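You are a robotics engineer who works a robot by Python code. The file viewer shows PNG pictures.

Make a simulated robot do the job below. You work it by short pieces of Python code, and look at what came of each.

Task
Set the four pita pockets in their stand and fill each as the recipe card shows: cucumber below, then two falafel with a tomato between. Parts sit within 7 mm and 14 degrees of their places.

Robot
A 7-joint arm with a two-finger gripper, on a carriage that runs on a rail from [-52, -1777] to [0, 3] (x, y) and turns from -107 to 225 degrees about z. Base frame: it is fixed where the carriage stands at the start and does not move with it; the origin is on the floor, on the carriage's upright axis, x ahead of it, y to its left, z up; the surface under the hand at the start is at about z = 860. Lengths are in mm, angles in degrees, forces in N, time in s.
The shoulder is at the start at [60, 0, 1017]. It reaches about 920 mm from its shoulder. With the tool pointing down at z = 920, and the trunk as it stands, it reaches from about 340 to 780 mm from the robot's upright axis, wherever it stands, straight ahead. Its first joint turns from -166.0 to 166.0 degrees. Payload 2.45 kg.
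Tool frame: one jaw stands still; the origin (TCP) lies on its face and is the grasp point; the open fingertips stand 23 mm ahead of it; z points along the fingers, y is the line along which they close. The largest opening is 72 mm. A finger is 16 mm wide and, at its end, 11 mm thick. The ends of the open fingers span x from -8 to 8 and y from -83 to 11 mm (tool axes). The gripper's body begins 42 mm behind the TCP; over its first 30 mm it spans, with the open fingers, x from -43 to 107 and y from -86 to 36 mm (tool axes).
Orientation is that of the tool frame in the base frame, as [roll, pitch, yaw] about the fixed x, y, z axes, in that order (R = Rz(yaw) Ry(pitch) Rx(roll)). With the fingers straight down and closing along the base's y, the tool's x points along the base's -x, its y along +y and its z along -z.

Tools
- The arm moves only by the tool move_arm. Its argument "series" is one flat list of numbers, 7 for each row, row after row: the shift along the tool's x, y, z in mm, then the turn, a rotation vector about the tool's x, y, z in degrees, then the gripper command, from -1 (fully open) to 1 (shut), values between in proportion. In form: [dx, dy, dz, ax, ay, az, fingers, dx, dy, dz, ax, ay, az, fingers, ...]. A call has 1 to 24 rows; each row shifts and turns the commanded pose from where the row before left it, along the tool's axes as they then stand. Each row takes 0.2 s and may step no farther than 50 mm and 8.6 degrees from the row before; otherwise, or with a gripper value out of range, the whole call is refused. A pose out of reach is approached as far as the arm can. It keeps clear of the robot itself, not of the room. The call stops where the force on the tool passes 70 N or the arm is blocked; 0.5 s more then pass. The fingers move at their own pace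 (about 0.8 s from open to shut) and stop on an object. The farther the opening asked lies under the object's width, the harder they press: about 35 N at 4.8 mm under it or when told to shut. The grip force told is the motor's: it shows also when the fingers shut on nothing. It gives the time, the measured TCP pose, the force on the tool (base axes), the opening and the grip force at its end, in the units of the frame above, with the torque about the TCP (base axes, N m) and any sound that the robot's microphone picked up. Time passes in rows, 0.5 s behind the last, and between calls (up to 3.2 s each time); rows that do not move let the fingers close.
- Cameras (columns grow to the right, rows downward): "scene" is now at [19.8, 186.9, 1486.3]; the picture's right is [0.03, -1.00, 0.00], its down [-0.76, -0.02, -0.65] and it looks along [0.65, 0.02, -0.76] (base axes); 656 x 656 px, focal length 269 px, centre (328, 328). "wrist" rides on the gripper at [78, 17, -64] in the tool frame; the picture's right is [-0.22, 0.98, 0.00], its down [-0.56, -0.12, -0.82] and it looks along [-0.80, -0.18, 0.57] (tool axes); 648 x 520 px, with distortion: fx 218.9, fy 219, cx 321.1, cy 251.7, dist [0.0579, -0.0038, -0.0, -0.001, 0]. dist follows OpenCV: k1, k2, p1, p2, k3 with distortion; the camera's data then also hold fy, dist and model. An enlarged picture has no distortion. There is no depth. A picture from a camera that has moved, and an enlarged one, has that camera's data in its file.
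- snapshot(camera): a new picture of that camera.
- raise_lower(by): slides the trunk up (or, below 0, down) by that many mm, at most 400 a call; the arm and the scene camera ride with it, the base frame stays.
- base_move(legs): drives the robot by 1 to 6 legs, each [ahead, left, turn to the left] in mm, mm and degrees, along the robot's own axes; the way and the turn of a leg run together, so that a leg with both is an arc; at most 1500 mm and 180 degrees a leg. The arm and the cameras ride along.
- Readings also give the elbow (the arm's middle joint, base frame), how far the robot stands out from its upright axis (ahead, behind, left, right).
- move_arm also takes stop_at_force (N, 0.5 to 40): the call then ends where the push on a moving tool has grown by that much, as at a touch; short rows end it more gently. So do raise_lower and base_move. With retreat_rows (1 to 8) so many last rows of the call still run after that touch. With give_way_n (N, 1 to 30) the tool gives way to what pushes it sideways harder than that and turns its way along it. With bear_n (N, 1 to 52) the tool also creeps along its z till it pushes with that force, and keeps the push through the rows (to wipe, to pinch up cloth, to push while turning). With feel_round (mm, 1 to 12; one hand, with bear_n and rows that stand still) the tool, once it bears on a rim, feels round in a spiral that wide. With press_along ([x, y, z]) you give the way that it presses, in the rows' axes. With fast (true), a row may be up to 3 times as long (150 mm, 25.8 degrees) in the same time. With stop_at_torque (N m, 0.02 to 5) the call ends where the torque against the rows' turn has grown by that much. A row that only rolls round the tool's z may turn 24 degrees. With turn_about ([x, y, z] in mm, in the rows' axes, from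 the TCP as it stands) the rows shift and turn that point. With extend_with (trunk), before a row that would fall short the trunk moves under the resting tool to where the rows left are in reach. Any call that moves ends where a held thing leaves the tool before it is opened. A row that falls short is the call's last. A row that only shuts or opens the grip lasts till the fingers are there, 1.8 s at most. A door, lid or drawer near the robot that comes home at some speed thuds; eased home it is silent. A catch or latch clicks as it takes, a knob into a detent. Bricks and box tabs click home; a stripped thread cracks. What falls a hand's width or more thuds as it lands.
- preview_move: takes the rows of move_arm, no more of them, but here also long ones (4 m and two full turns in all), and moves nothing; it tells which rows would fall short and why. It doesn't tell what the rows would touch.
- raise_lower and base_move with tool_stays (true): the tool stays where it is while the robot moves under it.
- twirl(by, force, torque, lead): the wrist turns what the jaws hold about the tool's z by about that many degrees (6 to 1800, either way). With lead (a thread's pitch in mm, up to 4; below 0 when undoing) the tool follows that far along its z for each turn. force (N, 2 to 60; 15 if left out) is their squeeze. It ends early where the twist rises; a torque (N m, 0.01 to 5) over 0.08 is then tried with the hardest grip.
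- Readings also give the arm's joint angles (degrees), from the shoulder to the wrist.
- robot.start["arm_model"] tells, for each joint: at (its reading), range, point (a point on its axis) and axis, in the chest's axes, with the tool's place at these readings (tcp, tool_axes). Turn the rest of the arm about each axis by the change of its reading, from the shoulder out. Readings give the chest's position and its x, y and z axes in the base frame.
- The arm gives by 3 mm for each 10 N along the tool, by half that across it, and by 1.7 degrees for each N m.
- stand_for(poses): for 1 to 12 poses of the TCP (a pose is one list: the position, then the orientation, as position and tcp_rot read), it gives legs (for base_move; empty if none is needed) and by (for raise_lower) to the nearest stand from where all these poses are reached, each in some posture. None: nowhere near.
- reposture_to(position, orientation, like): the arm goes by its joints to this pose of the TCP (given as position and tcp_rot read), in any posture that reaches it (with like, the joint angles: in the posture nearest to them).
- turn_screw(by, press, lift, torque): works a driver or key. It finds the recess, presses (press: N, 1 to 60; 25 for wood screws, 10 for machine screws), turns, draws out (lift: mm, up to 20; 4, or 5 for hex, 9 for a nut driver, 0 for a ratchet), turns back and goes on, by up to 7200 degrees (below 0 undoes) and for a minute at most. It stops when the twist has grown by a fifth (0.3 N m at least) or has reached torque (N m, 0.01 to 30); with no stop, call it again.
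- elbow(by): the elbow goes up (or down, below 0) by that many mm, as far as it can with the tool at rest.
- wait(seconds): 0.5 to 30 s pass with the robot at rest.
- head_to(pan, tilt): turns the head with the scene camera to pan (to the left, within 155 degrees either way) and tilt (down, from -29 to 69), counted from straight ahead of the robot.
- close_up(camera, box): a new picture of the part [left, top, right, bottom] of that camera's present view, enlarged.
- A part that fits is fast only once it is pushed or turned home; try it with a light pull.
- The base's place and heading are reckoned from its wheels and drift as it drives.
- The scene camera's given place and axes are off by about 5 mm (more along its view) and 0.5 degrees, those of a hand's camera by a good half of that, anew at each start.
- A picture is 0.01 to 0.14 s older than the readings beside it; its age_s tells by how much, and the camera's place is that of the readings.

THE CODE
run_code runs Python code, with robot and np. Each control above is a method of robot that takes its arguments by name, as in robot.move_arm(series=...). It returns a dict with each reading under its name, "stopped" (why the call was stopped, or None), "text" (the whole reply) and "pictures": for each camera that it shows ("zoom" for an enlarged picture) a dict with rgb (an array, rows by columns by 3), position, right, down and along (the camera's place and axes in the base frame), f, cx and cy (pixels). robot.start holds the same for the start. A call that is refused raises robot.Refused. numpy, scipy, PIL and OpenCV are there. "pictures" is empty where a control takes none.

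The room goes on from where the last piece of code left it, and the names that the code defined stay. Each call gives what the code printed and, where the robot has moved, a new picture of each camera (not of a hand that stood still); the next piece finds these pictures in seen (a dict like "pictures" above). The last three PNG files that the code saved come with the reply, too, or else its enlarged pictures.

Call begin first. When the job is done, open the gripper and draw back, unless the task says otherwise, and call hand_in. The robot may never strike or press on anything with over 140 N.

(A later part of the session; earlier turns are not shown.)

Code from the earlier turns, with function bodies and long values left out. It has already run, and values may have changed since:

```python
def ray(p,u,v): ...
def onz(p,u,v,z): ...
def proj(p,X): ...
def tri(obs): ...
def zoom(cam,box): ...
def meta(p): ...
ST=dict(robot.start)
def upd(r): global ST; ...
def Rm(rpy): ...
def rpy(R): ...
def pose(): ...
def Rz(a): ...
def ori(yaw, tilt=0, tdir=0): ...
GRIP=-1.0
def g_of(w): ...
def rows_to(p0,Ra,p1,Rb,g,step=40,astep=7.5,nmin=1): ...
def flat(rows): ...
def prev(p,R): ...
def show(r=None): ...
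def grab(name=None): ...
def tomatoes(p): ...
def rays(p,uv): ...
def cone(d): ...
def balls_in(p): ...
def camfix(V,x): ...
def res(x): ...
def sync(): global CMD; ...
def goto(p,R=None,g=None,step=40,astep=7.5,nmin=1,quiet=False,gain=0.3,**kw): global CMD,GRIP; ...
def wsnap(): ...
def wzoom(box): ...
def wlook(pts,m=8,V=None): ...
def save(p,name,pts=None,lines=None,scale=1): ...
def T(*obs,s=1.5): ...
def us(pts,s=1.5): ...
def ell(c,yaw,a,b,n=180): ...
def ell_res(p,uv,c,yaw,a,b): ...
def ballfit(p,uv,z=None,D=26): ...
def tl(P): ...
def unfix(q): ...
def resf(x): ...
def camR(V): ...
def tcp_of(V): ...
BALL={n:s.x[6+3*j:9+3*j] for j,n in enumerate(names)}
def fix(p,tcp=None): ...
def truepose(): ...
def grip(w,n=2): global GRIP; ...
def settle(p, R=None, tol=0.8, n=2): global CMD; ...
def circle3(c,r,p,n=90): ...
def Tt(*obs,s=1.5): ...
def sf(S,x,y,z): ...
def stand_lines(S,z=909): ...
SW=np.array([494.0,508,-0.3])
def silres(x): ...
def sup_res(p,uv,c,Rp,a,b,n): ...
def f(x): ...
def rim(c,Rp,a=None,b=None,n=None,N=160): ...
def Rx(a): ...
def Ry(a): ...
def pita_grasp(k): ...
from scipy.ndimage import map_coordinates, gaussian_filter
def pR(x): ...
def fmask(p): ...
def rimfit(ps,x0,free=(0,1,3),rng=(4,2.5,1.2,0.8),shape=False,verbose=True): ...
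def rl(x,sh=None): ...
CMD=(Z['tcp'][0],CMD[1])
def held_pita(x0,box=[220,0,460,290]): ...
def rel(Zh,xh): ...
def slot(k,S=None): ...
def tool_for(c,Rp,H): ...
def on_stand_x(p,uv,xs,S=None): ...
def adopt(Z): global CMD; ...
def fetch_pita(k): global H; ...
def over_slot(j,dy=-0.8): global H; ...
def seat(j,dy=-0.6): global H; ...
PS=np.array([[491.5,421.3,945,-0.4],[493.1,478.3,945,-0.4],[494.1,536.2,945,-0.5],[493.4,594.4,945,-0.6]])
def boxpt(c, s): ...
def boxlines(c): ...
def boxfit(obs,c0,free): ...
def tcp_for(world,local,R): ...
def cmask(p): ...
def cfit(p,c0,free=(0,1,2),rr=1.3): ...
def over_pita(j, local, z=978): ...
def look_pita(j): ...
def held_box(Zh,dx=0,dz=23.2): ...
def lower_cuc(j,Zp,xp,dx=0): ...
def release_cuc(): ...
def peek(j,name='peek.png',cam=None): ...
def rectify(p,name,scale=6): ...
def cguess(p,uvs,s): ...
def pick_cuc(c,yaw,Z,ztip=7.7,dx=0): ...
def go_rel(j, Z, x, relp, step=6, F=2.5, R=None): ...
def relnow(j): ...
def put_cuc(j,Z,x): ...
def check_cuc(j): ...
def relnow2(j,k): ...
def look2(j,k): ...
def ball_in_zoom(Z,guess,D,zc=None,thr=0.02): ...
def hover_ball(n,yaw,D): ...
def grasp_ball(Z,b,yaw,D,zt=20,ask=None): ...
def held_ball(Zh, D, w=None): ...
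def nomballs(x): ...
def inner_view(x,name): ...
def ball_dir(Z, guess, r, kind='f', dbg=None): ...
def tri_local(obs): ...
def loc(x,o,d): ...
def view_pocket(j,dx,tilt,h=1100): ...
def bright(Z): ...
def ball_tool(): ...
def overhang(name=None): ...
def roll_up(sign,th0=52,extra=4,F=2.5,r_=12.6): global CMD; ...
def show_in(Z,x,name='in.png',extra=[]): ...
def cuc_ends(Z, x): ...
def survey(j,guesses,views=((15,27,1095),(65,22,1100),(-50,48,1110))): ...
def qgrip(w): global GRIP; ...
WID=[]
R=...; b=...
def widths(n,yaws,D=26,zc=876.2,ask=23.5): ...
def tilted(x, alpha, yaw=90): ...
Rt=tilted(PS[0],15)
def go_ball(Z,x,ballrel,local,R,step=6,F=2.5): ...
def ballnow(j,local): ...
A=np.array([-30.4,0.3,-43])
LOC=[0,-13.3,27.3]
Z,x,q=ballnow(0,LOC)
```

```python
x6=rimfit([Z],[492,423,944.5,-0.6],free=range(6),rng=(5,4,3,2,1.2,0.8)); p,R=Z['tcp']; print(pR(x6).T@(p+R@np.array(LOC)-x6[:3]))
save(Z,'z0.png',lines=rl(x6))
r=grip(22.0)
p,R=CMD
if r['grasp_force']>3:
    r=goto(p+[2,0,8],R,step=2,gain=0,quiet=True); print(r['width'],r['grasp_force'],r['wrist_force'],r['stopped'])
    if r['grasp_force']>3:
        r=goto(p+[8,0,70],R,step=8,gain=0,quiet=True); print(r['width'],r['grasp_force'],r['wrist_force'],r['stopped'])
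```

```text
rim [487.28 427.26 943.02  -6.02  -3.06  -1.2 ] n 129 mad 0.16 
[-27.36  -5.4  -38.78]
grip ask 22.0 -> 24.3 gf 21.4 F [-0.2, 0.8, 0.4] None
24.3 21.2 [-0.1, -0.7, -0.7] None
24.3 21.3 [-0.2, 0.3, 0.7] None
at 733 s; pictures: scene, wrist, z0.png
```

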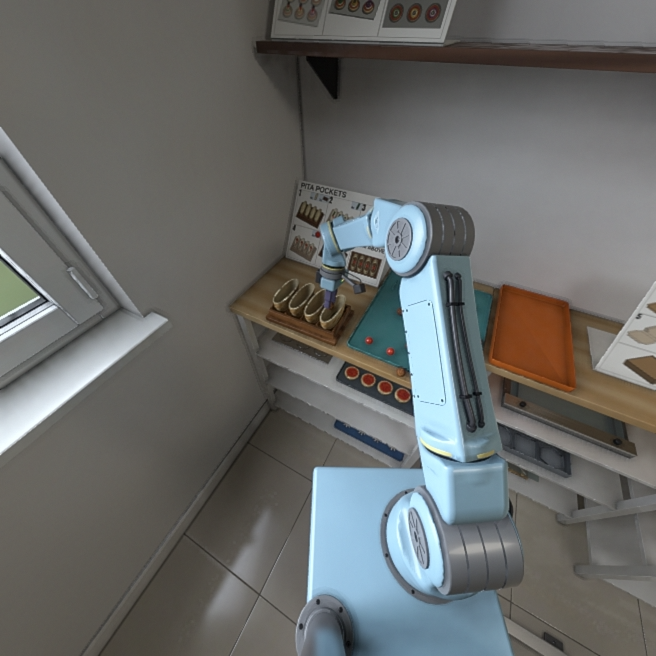

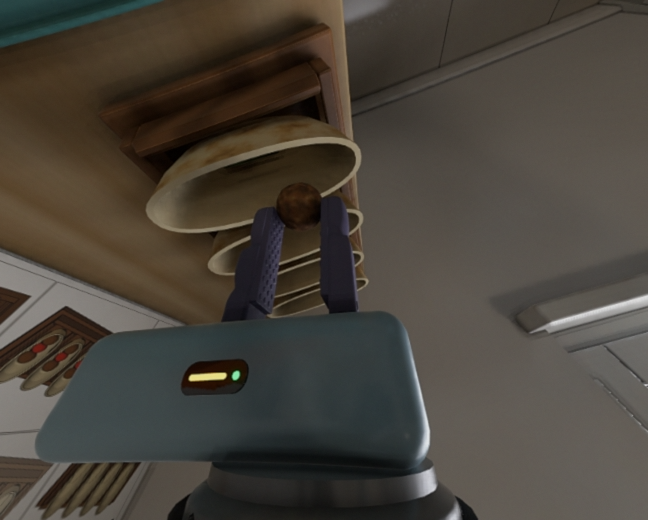

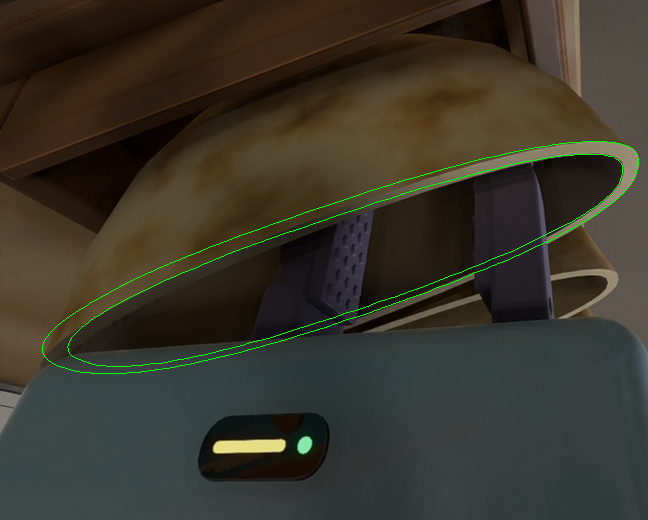

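```python
def park(name,xy,zt,R=None,D=26):
    R=ori(90) if R is None else R; p,Rc_=CMD
    t=tcp_for([xy[0],xy[1],863.5+D/2-0.3],[0,-ST['width']/2,zt],R)
    if p[2]<1000: goto([p[0],p[1],1005],Rc_,step=20,gain=0.15,quiet=True)
    goto([t[0],t[1],1005],R,gain=0.15,quiet=True)
    goto(t+[0,0,8],R,step=20,gain=0.15,stop_at_force=3,quiet=True)
    goto(t+[0,0,-5],R,step=1.2,gain=0,stop_at_force=1.8,quiet=True)
    grip(D+8,n=1); p,_=CMD
    goto(p+R@np.array([0,2,0]),R,gain=0,quiet=True); goto(p+R@np.array([0,2,-45]),R,step=15,gain=0.1,quiet=True)
    BALL[name]=np.array([xy[0],xy[1],863.5+D/2-0.3])
park('f5',(570,290),26)
def to_peek():
    p,R=CMD
    if p[2]<1000: goto([p[0],p[1],1005],R,step=15,gain=0.15,quiet=True)
    yaw=np.degrees(np.arctan2(-R[1,0],-R[0,0]))
    if -135<yaw<45: goto([480,np.clip(p[1],400,540),1030],ori(20,5,40),gain=0.15,quiet=True)
    if -135<yaw<135: goto([480,np.clip(p[1],400,540),1030],ori(110,10,30),gain=0.15,quiet=True)
def from_peek(yaw=90):
    p,R=CMD; goto([480,np.clip(p[1],400,540),1035],ori(115,10,30),gain=0.15,quiet=True)
    if yaw<45: goto([480,np.clip(p[1],400,540),1030],ori(20,5,40),gain=0.15,quiet=True)
CUC={}
def cuc_fit(Z,x):
    # fit the bright outline of the cucumber's top face (46 x 12.2) on its plane, in pocket axes
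    I=gaussian_filter(Z['rgb'].astype(float)[...,1]-Z['rgb'].astype(float)[...,0],1.0)
    e=cuc_ends(Z,x); return e
def look_cuc(j):
    Z,x=view_pocket(j,5,30,1095); e=cuc_ends(Z,x)
    c=np.array([e[0].mean(),e[1].mean()]); CUC[j]=c; PS[j,:2]=x[:2]; PS[j,3]=x[3]
    print('pocket',j,'rel slot',x[:2]-slot(j),'cucumber centre',c,'size',np.ptp(e[0]).round(1),np.ptp(e[1]).round(1))
    nom=np.array([x[0],x[1],x[3],46,12.3,12.3,x[2]-61]); save(bright(Z),'c%d.png'%j,lines=boxlines(nom)[1:2])
    return Z,x
to_peek()
for j in range(4): look_cuc(j)
```

```text
at [556.6 292.  903.1] err [-1.25  2.    5.9 ] aerr [-0.3  0.  -0.2] F [0.7, 0.7, 0.0] w 24.3 gf 20.7 stop stopped in row 9: the force on the tool changed by as much as was asked; the commanded pose now lies on the row's line, as far along as the tool got J [  4  50  12  91 -26  47 -63]
grip ask 34 -> 33.5 gf 0.0 F [-1.0, -0.3, 0.6] None
at [ 477.   397.5 1031.6] err [-3.  -2.5  1.6] aerr [0.18 0.01 0.15] F [0.6, 0.2, 0.2] w 33.5 gf 0.1 stop None J [ -5  35  18  96 -31  49 -66]
rim [492.57 422.95 946.26  -2.46   0.     0.  ] n 253 mad 0.09 
pocket 0 rel slot [-0.99  0.45] cucumber centre [4.05 0.13] size 44.2 11.6
rim [494.94 479.51 944.4   -0.84   0.     0.  ] n 252 mad 0.08 
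pocket 1 rel slot [1.09 0.  ] cucumber centre [1.45 0.46] size 44.2 11.6
rim [499.4  536.71 945.37  -0.41   0.     0.  ] n 249 mad 0.07 
pocket 2 rel slot [5.25 0.21] cucumber centre [-3.59 -0.07] size 44.2 11.3
rim [496.01 595.99 944.21  -0.62   0.     0.  ] n 260 mad 0.08 
pocket 3 rel slot [1.56 2.49] cucumber centre [-2.56 -0.3 ] size 44.2 11.7
at 751 s; pictures: scene, wrist, c1.png, c2.png, c3.png
```

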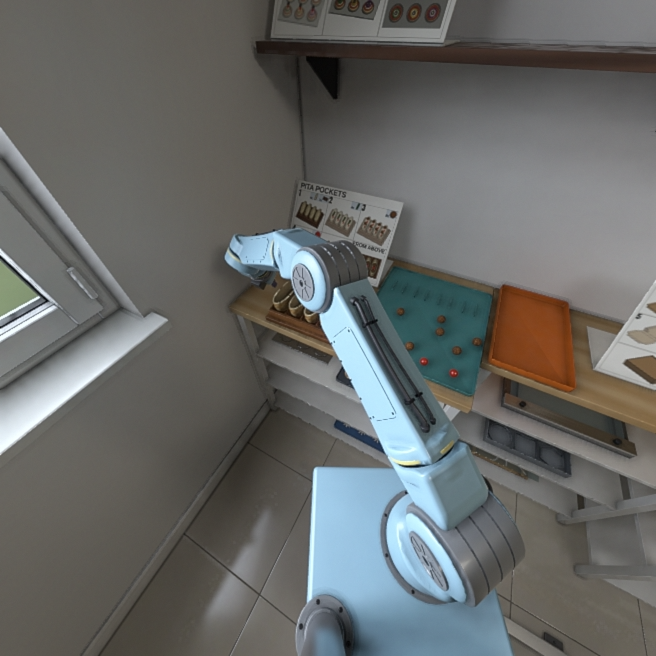

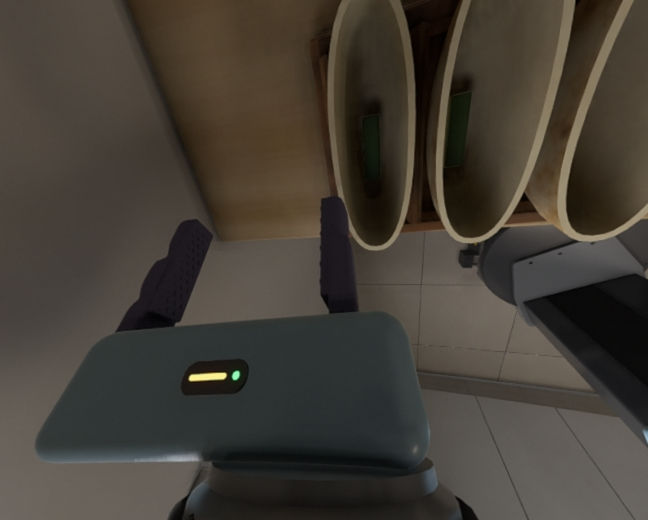

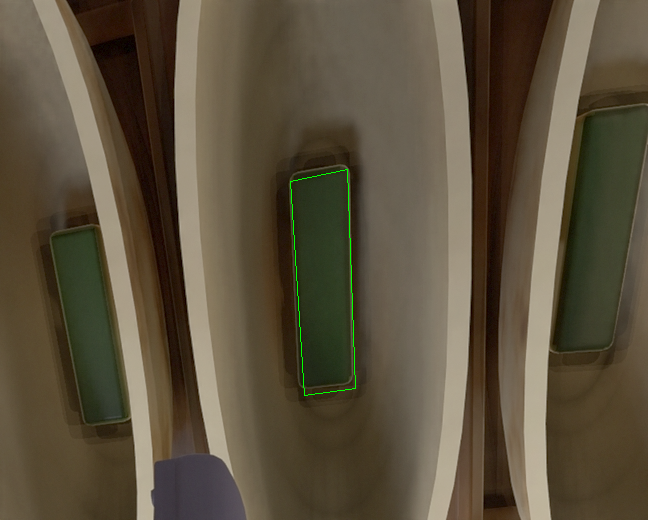

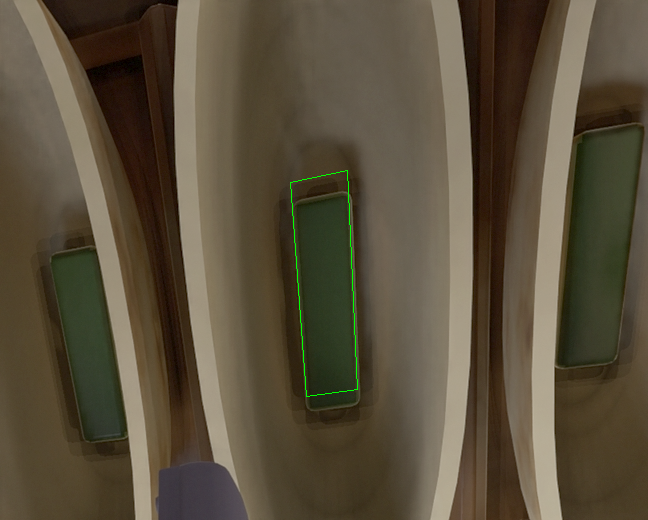

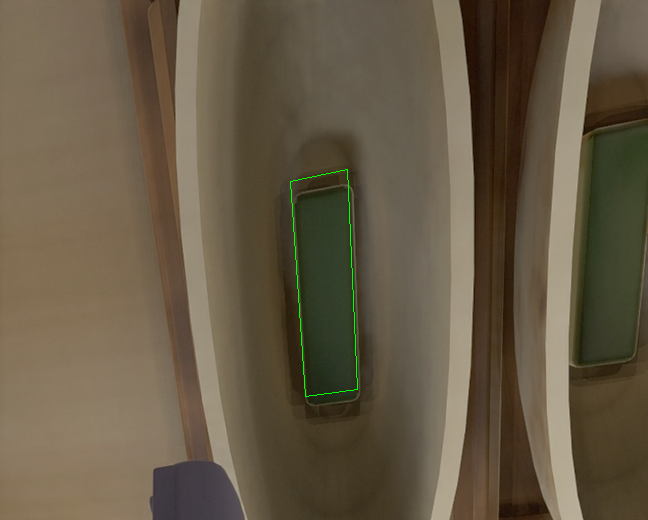

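```python
print(PS); print(CUC); print(BALL)
r=robot.snapshot(camera='scene'); 
from PIL import Image
Image.fromarray(r['pictures']['scene']['rgb']).save('scene.png')
```

```text
[[492.57 422.95 945.    -2.46]
 [494.94 479.51 945.    -0.84]
 [499.4  536.71 945.    -0.41]
 [496.01 595.99 945.    -0.62]]
{0: array([4.05, 0.13]), 1: array([1.45, 0.46]), 2: array([-3.59, -0.07]), 3: array([-2.56, -0.3 ])}
{'f1': array([663.92, 102.23, 875.95]), 'f2': array([605.29,  96.11, 875.7 ]), 'f3': array([619.03, -16.88, 871.07]), 'f4': array([552.08,  35.67, 875.36]), 'f5': array([570. , 290. , 876.2]), 'f6': array([508.43, 170.18, 876.2 ]), 't1': array([472.07, 288.93, 875.2 ]), 't2': array([461.22, 216.53, 875.01]), 't3': array([469.1 , 116.29, 874.19]), 't4': array([466.55,  31.79, 874.92]), 'f8': array([642.69, 235.48, 876.2 ]), 'f7': array([408. , 172. , 872.5])}
at 751 s; pictures: scene.png
```

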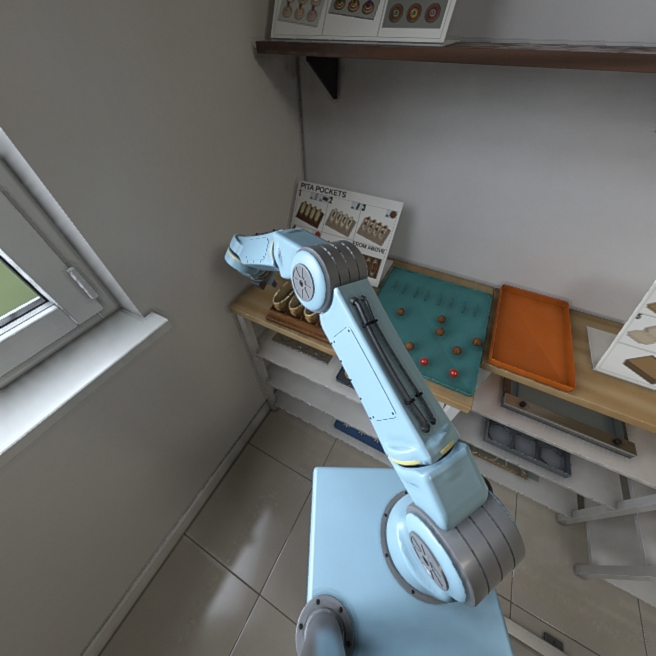

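```python
def over(j,local,z=978,yaw=90,dx=0,g=None,R=None):
    R=ori(yaw+PS[j,3]) if R is None else R; p,Rc_=CMD
    if p[2]<995: goto([p[0],p[1],1000],Rc_,step=25,gain=0.15,quiet=True)
    t=tcp_for([PS[j,0]+dx,PS[j,1],0],local,R); t[2]=1000
    goto(t,R,g=g,gain=0.15,quiet=True); t[2]=z
    goto(t,R,step=12,gain=0.15,quiet=True)
    return look_pita(j)
from_peek(90)
Z,x=over(0,[0,0,23],g=1.0*g_of(2))
print(ST['width'],ST['grasp_force'])
r=go_rel(0,Z,x,[2,0,-48.7+23+6],step=6,F=2.5)
print(r['position'],r['wrist_force'],r['stopped'])
Z,x,q=relnow(0)
```

```text
at [ 493.4  419.2 1002. ] err [ 0.83 -3.75  2.  ] aerr [ 0.49 -0.22 -0.14] F [-0.1, 0.0, -0.5] w 1.5 gf 0.0 stop None J [ -9  44  13  83 -28  63 -55]
rim [491.53 421.54 943.59  -3.11   0.     0.  ] n 261 mad 0.11 
1.5 0.1
[492.6, 423.9, 924.2] [0.3, 0.5, 0.1] None
rim [491.11 422.28 945.18  -3.16   0.     0.  ] n 215 mad 0.11 
   tcp rel [  1.39   0.93 -20.53]
at 758 s; pictures: scene, wrist, pita.png
```

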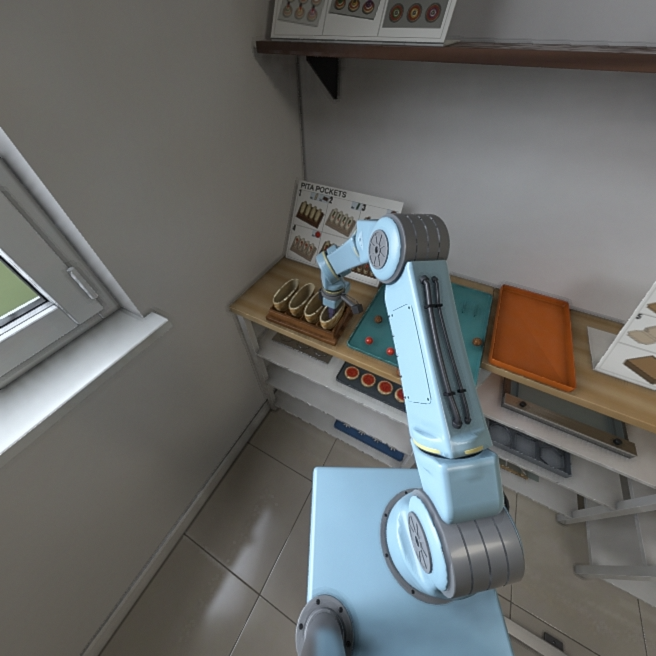

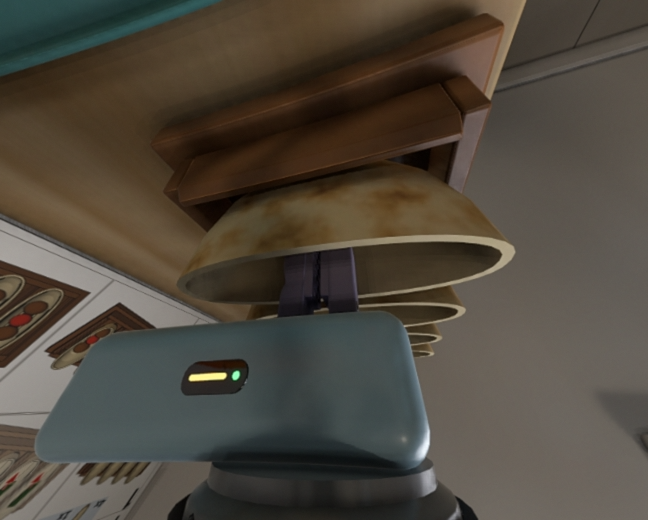

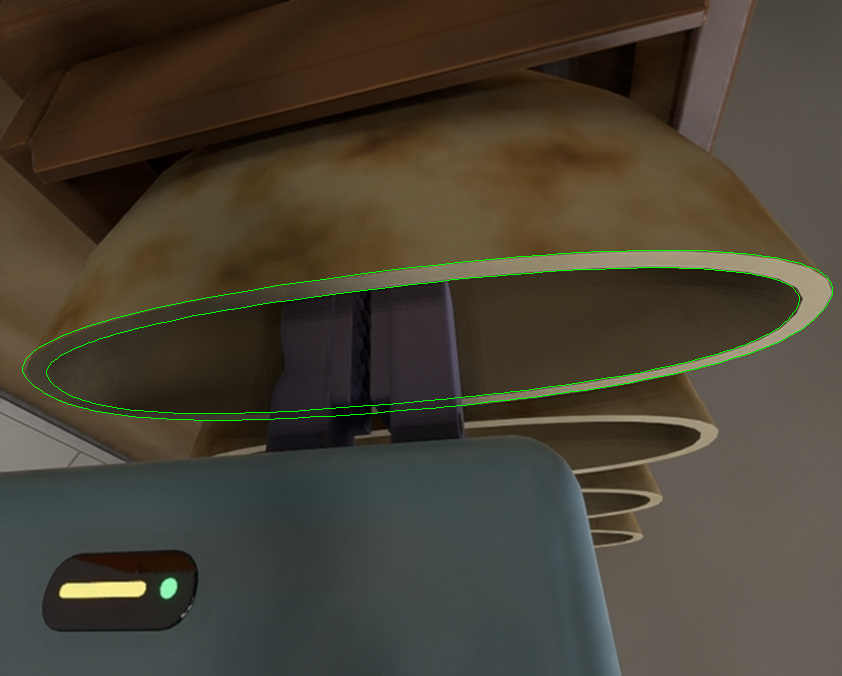

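```python
r=go_rel(0,Z,x,[2,0,-48.7+23-4],step=1.0,F=1.5)
print(r['position'],r['wrist_force'],r['stopped'])
Za,xa,qa=relnow(0)
def drag(dvec,F=2.0,n=8):
    p,R=CMD; d=R.T@np.array(dvec,float)/n
    rows=[[0,0,0,0,0,0,GRIP]]*3+[list(d)+[0,0,0,GRIP]]*n+[[0,0,0,0,0,0,GRIP]]*2
    r=upd(robot.move_arm(series=flat(rows),bear_n=F)); sync(); return r
r=drag(Rz(xa[3])@np.array([-4.0,0,0])); print(r['text'])
Zb,xb,qb=relnow(0)
```

```text
at [492.  422.1 921.1] err [-1.11 -0.07  5.62] aerr [-0.09  0.11  0.16] F [0.2, 0.1, 0.1] w 1.5 gf 0.0 stop stopped in row 6: the force on the tool changed by as much as was asked; the commanded pose now lies on the row's line, as far along as the tool got J [-10  51  12  85 -27  53 -50]
[492.0, 422.1, 921.1] [0.2, 0.1, 0.1] stopped in row 6: the force on the tool changed by as much as was asked; the commanded pose now lies on the row's line, as far along as the tool got
rim [493.74 420.62 945.34  -2.74   0.     0.  ] n 206 mad 0.15 
   tcp rel [  0.51   1.84 -25.08]
time: 762.6
position: [489.4, 423.3, 920.7]
tcp_rot: [180.0, -0.1, -93.0]
wrist_force: [0.7, 1.0, 2.8]
mean force: [0.29, 0.53, 2.64]
moment: [0.03, -0.04, 0.02]
width: 1.5
grasp_force: 0.2
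joint angles: [-10.4, 50.4, 11.6, 85.7, -26.5, 52.7, -49.1]
elbow: [323.7, 226.1, 1304.3]
joints allow a turn about the tool's z of: [330.0, -140.0]
trunk travel left (down, up): [-557.0, 33.0]
robot x, y, heading: [1.9, -0.7, 24.8]
stands out: [701.0, 1002.0, 245.0, 1830.0]
chest position: [-0.0, -0.6, 1073.3]
chest axes: [[0.9061, 0.423, 0.0001], [-0.423, 0.9061, 0.0], [-0.0001, 0.0, 1.0]]
head pan, tilt: [1.6, 49.4]
rim [491.3  421.07 945.86  -3.56   0.     0.  ] n 225 mad 0.13 
   tcp rel [ -1.77   0.78 -25.02]
at 763 s; pictures: scene, wrist, pita.png
```

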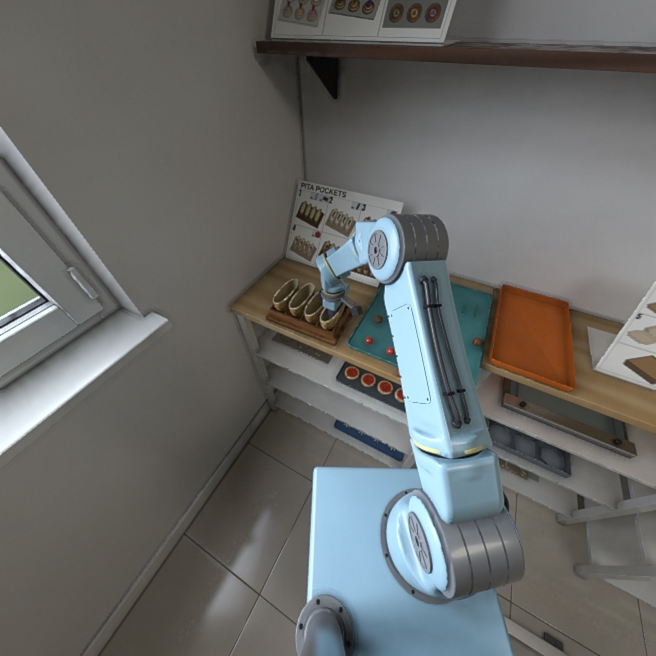

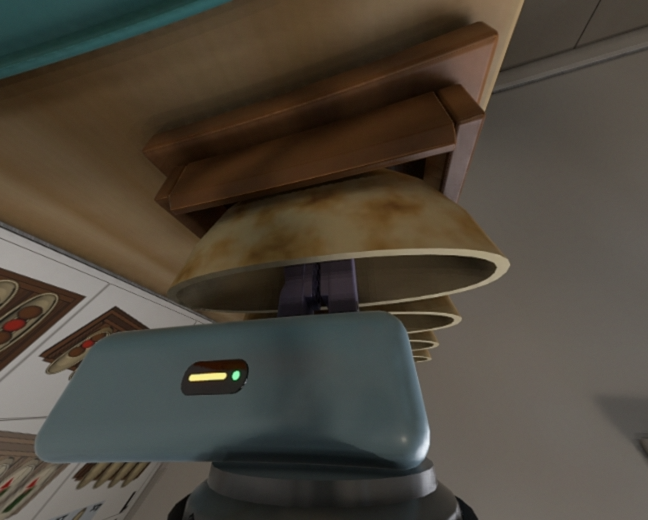

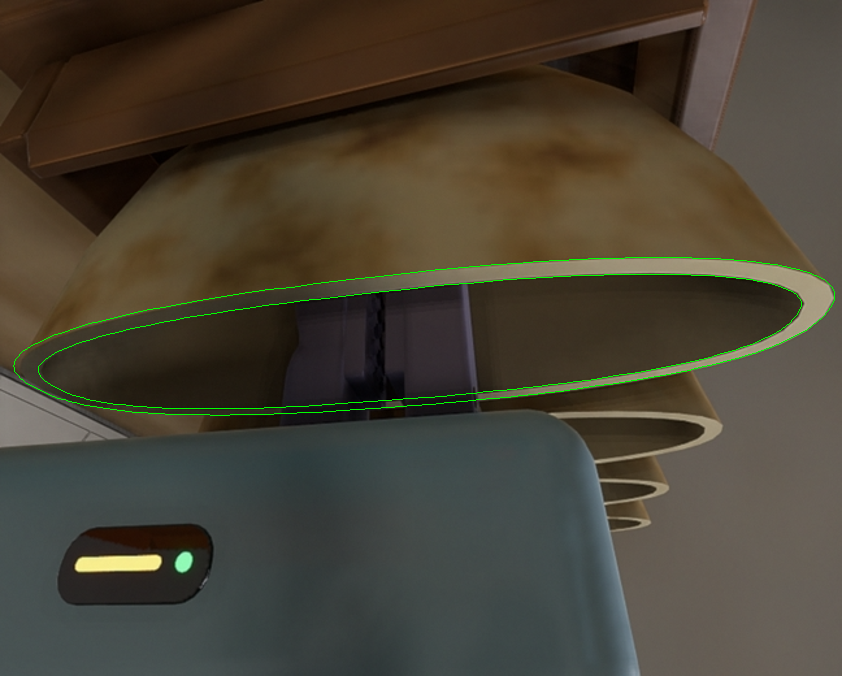

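```python
def lift(z=1002):
    p,R=CMD; goto(p+[0,0,4],R,step=2,gain=0,quiet=True); goto([p[0],p[1],z],R,step=15,gain=0.1,quiet=True)
lift(); to_peek(); Z,x=look_cuc(0)
```

```text
rim [492.44 421.18 944.21  -2.94   0.     0.  ] n 252 mad 0.09 
pocket 0 rel slot [-1.12 -1.33] cucumber centre [2.5  0.18] size 44.0 11.5
at 768 s; pictures: scene, wrist, c0.png
```

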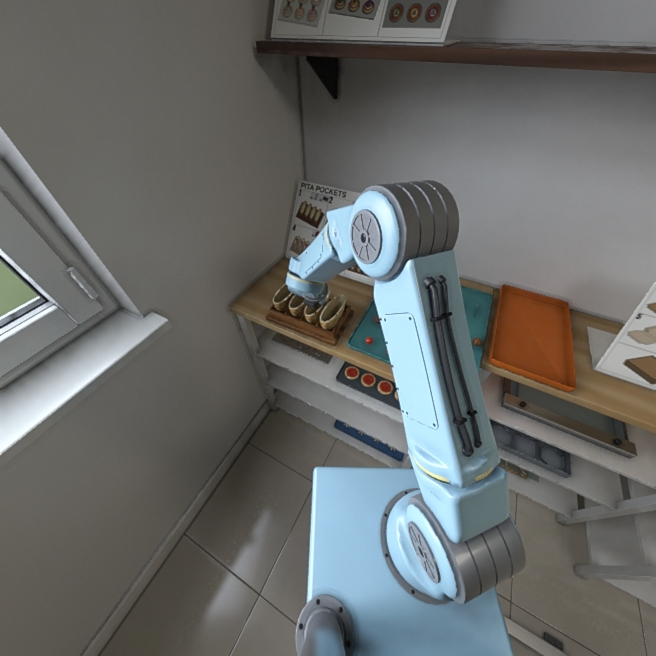

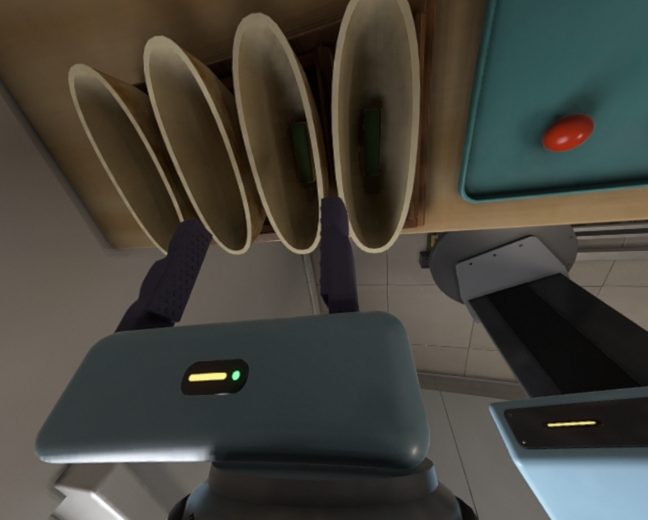

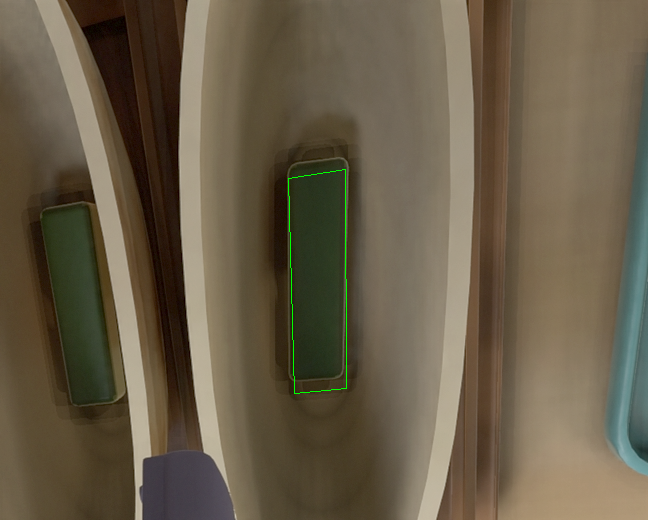

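```python
def qrel(j):
    V=wsnap(); Z=wlook(rim(PS[j,:3],Rz(PS[j,3])),10,V)
    x=rimfit([Z],PS[j],free=(0,1,2,3),rng=(4,3,2,1.2,0.8),verbose=False)
    return Z,x,Rz(x[3]).T@(Z['tcp'][0]-x[:3])
def centre_cuc(j,want=0.0,slip=0.3):
    c=CUC[j][0]-want
    Z,x=over(j,[0,0,23],g=g_of(2))
    r=go_rel(j,Z,x,[c/2,0,-48.7+23+6],step=6,F=2.5); assert not r['stopped']
    Z,x,q=qrel(j)
    r=go_rel(j,Z,x,[c/2,0,-48.7+23-4],step=1.0,F=1.5); assert r['stopped']
    drag([0,0,0],n=2); Z,x,q0=qrel(j); goal=q0[0]-c-np.sign(c)*slip; q=q0
    print('pocket',j,'start',q0,'pita',x[:4])
    for it in range(4):
        e=goal-q[0]
        if abs(e)<0.35 or e*c>0: break
        r=drag(Rz(x[3])@np.array([e+np.sign(e)*0.4,0,0]),n=6); Z,x,q=qrel(j); print('   ',q,'pita',x[:4],r['wrist_force'])
    lift()
from_peek(90)
for j in (0,1,2): centre_cuc(j)
to_peek()
for j in (0,1,2): Z,x=look_cuc(j)
```

```text
rim [491.26 423.09 944.14  -3.04   0.     0.  ] n 257 mad 0.11 
at [493.  421.4 920.5] err [-2.03  1.41  3.79] aerr [-0.11 -0.09  0.35] F [0.5, -0.7, 0.0] w 1.2 gf 0.0 stop stopped in row 7: the force on the tool changed by as much as was asked; the commanded pose now lies on the row's line, as far along as the tool got J [-10  50  11  85 -26  53 -50]
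pocket 0 start [  1.19   1.59 -25.92] pita [492.34 419.82 945.58  -4.19]
    [ -1.41  -0.75 -25.13] pita [490.89 421.14 945.46  -3.11] [0.0, -0.6, 1.3]
rim [494.88 479.99 943.92  -1.04   0.     0.  ] n 273 mad 0.1 
at [496.4 478.8 919.4] err [0.27 1.65 3.44] aerr [-0.   -0.1  -0.18] F [-0.1, 0.2, 0.2] w 1.7 gf 0.1 stop stopped in row 8: the force on the tool changed by as much as was asked; the commanded pose now lies on the row's line, as far along as the tool got J [-15  56  12  73 -28  61 -52]
pocket 1 start [  1.3   -0.17 -25.12] pita [493.52 477.97 946.59  -1.17]
    [ -4.07   0.06 -27.64] pita [497.39 478.36 945.68   5.35] [0.3, 0.4, 2.7]
at [491.8 477.9 920.3] err [-0.3 -0.2 -3.7] aerr [ 0.   0.1 -0. ] F [-0.8, -0.1, 1.0] w 2.3 gf 0.1 stop stopped in row 2: the held thing left the tool; the commanded pose is now the measured one J [-15  56  12  74 -28  61 -52]
rim [497.11 537.01 944.54  -0.47   0.     0.  ] n 286 mad 0.12 
at [495.2 536.3 920.9] err [-1.87 -0.27  4.56] aerr [-0.1   0.    0.18] F [-0.8, -0.7, 1.1] w 2.3 gf 0.0 stop stopped in row 7: the force on the tool changed by as much as was asked; the commanded pose now lies on the row's line, as far along as the tool got J [-19  62  11  58 -31  71 -54]
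pocket 2 start [ -2.12   0.31 -25.33] pita [499.62 535.67 944.99  -0.51]
    [  1.93   0.47 -25.61] pita [498.99 536.38 945.84  -0.54] [-0.9, 0.0, 0.8]
at [499.3 536.4 921.4] err [-0.1 -0.1 -3.6] aerr [0. 0. 0.] F [0.1, 0.5, 0.7] w 2.0 gf 0.1 stop stopped in row 2: the held thing left the tool; the commanded pose is now the measured one J [-19  63  11  57 -31  72 -55]
rim [493.21 421.14 943.87  -2.91   0.     0.  ] n 244 mad 0.09 
pocket 0 rel slot [-0.35 -1.36] cucumber centre [0.13 0.01] size 44.1 11.4
rim [495.76 478.68 945.95  -0.75   0.     0.  ] n 264 mad 0.07 
pocket 1 rel slot [ 1.91 -0.82] cucumber centre [0.65 0.4 ] size 44.1 11.7
rim [498.45 535.78 946.27  -0.39   0.     0.  ] n 267 mad 0.08 
pocket 2 rel slot [ 4.3  -0.72] cucumber centre [-1.64 -0.37] size 44.1 11.4
at 815 s; pictures: scene, wrist, c0.png, c1.png, c2.png
```

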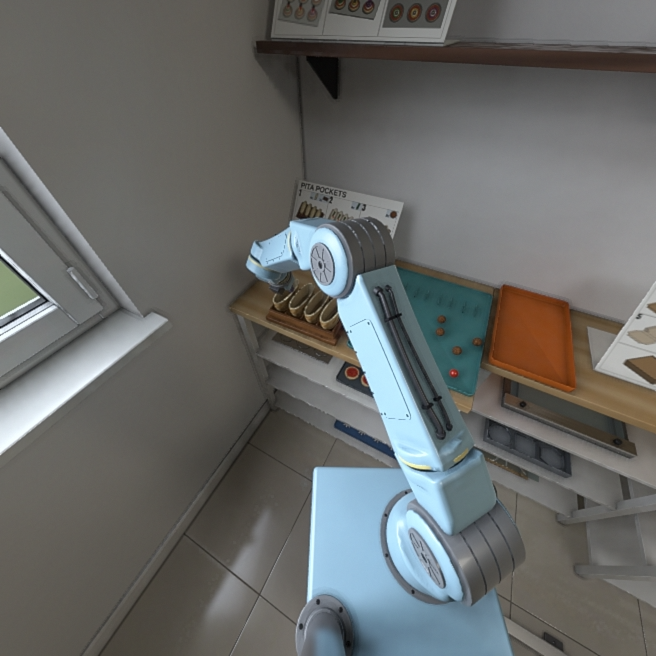

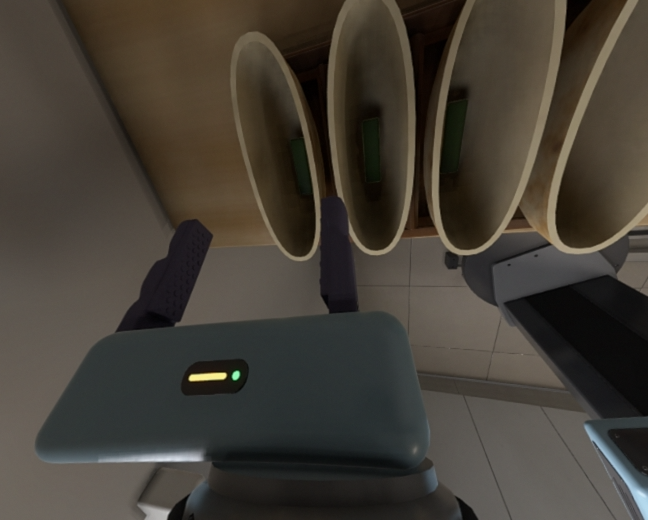

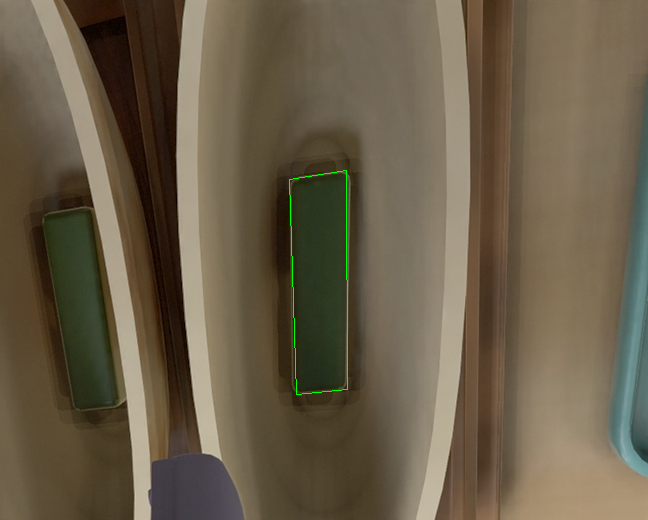

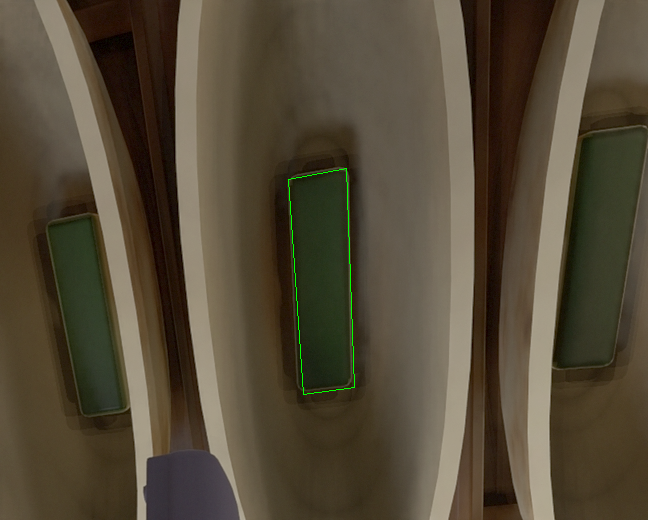

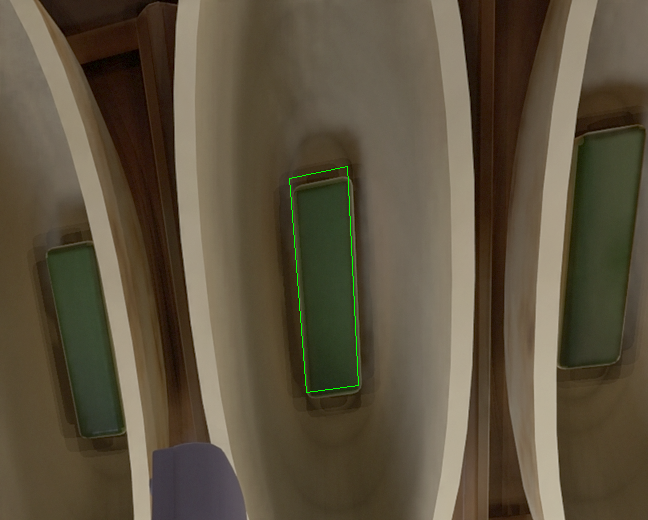

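```python
from_peek(90)
centre_cuc(2,slip=0.8); centre_cuc(3,slip=0.8)
to_peek()
for j in (2,3): Z,x=look_cuc(j)
```

```text
rim [498.3  537.51 944.08  -0.41   0.     0.  ] n 281 mad 0.13 
at [496.2 535.8 920.3] err [-2.56  0.5   4.7 ] aerr [-0.1   0.   -0.52] F [-0.6, 0.9, 0.4] w 1.9 gf 0.0 stop stopped in row 8: the force on the tool changed by as much as was asked; the commanded pose now lies on the row's line, as far along as the tool got J [-20  62  10  58 -30  71 -54]
pocket 2 start [  0.46  -0.97 -25.09] pita [498.75 535.12 945.79  -0.61]
    [  2.21  -0.03 -25.81] pita [499.45 535.62 946.3   -0.39] [-0.6, 0.9, 2.9]
    [  3.06   1.12 -26.01] pita [498.46 534.66 946.34  -1.18] [-0.6, -0.4, 2.7]
at [500.7 535.6 919.9] err [-0.2 -0.3 -3.7] aerr [ 0.   0.1 -0.1] F [-0.9, 0.4, -1.4] w 2.0 gf 0.1 stop stopped in row 2: the held thing left the tool; the commanded pose is now the measured one J [-20  63  10  57 -30  72 -55]
rim [496.88 596.81 944.83  -0.62   0.     0.  ] n 287 mad 0.11 
at [495.  594.3 920.8] err [-1.99 -0.33  5.44] aerr [ 0.1  -0.   -0.25] F [0.2, 0.1, -0.3] w 1.6 gf 0.2 stop stopped in row 6: the force on the tool changed by as much as was asked; the commanded pose now lies on the row's line, as far along as the tool got J [-25  73   8  34 -34  87 -60]
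pocket 3 start [ -2.16  -0.37 -25.88] pita [496.83 595.48 945.62  -0.1 ]
    [  1.68  -0.18 -25.92] pita [496.91 595.13 946.57  -0.59] [1.3, 1.3, 2.1]
at [498.5 594.  920.9] err [ 0.2 -1.7 -3.2] aerr [-0.1  0.   0. ] F [-1.0, 0.5, 0.0] w 1.4 gf 0.1 stop stopped in row 2: the held thing left the tool; the commanded pose is now the measured one J [-25  73   8  33 -34  88 -61]
rim [498.64 536.51 942.68   0.42   0.     0.  ] n 265 mad 0.07 
pocket 2 rel slot [4.49 0.01] cucumber centre [ 0.33 -0.82] size 44.2 11.4
rim [498.62 595.14 945.8   -0.68   0.     0.  ] n 269 mad 0.08 
pocket 3 rel slot [4.17 1.64] cucumber centre [-0.11 -0.55] size 44.3 11.6
at 851 s; pictures: scene, wrist, pita.png, c2.png, c3.png
```

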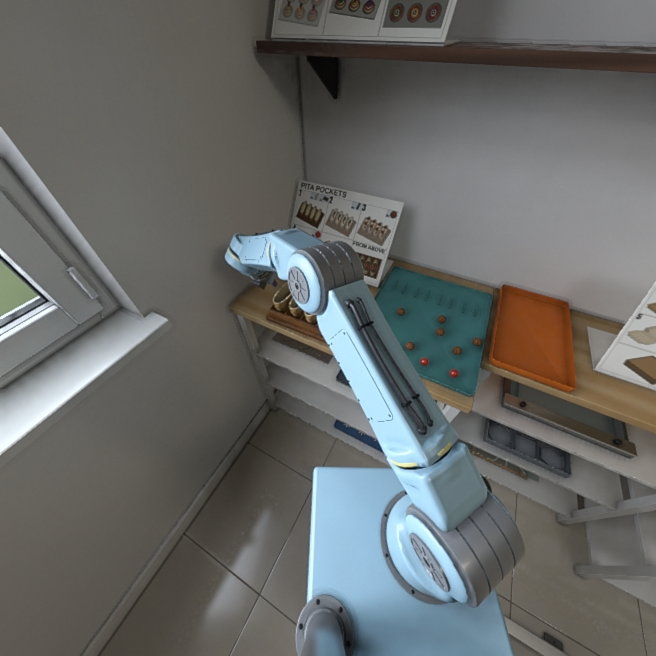

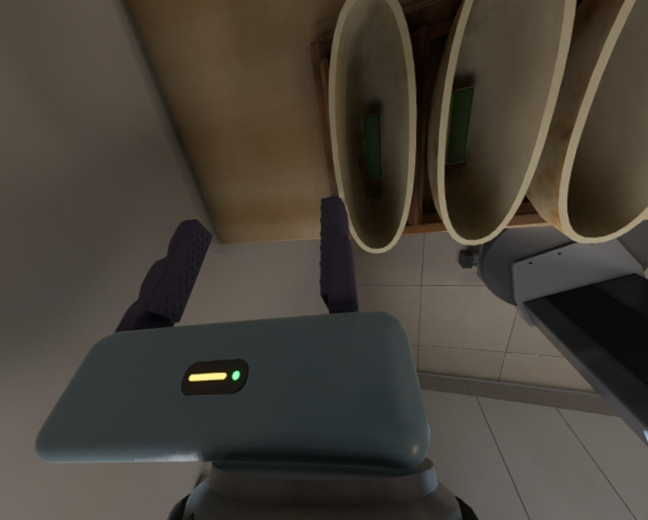

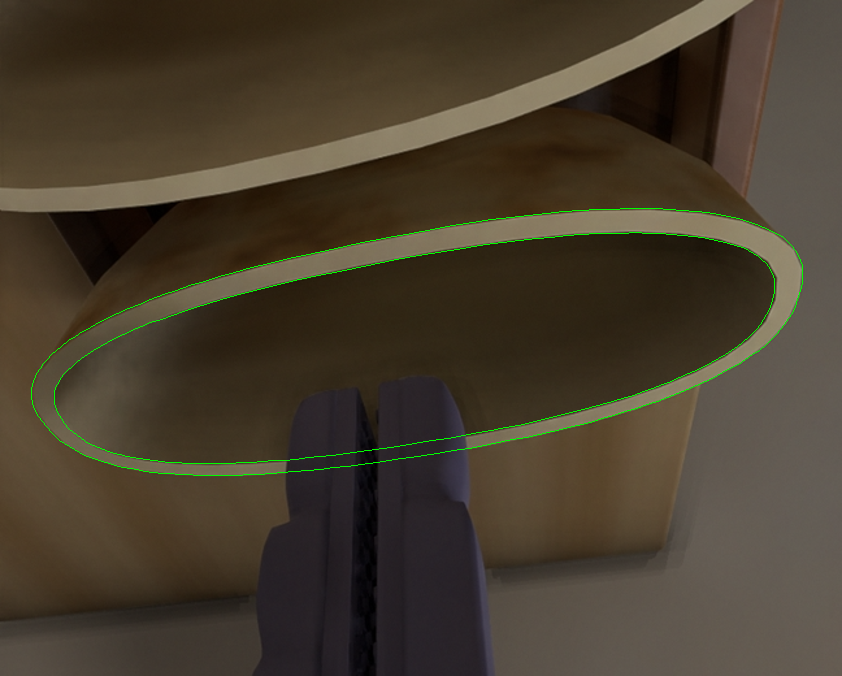

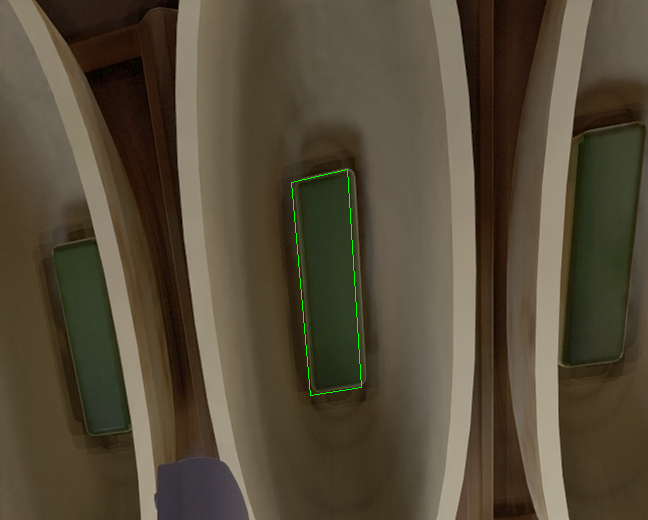

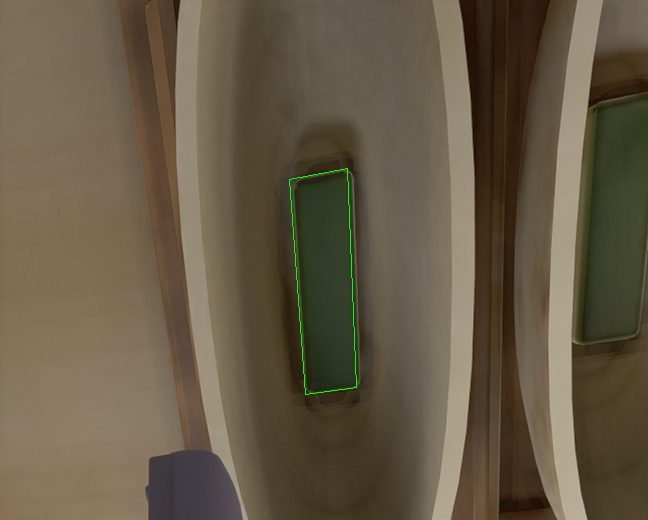

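```python
def view_stand(cam,tilt,tdir=10):
    R=ori(180,tilt,tdir); t=tcp_for(cam,[84,18,-65],R); goto(t,R,gain=0.15,g=g_of(72),quiet=True)
    V=wsnap(); Z=wlook(np.concatenate(stand_lines(SW)+[rim(PS[j,:3],Rz(PS[j,3])) for j in range(4)]),6,V); return Z
Z1=view_stand([500,500,1200],25)
save(bright(Z1),'s1.png',lines=stand_lines(SW)+sum([rl(np.r_[PS[j],0,0]) for j in range(4)],[]),scale=1.8)
```

```text
at [ 451.9  528.2 1105.9] err [ 1.5   4.13 -1.55] aerr [-0.03 -0.2   0.1 ] F [0.6, 0.2, 0.0] w 72.0 gf 0.1 stop None J [ -23   38   15   78  -53   62 -119]
at 852 s; pictures: scene, wrist, s1.png
```

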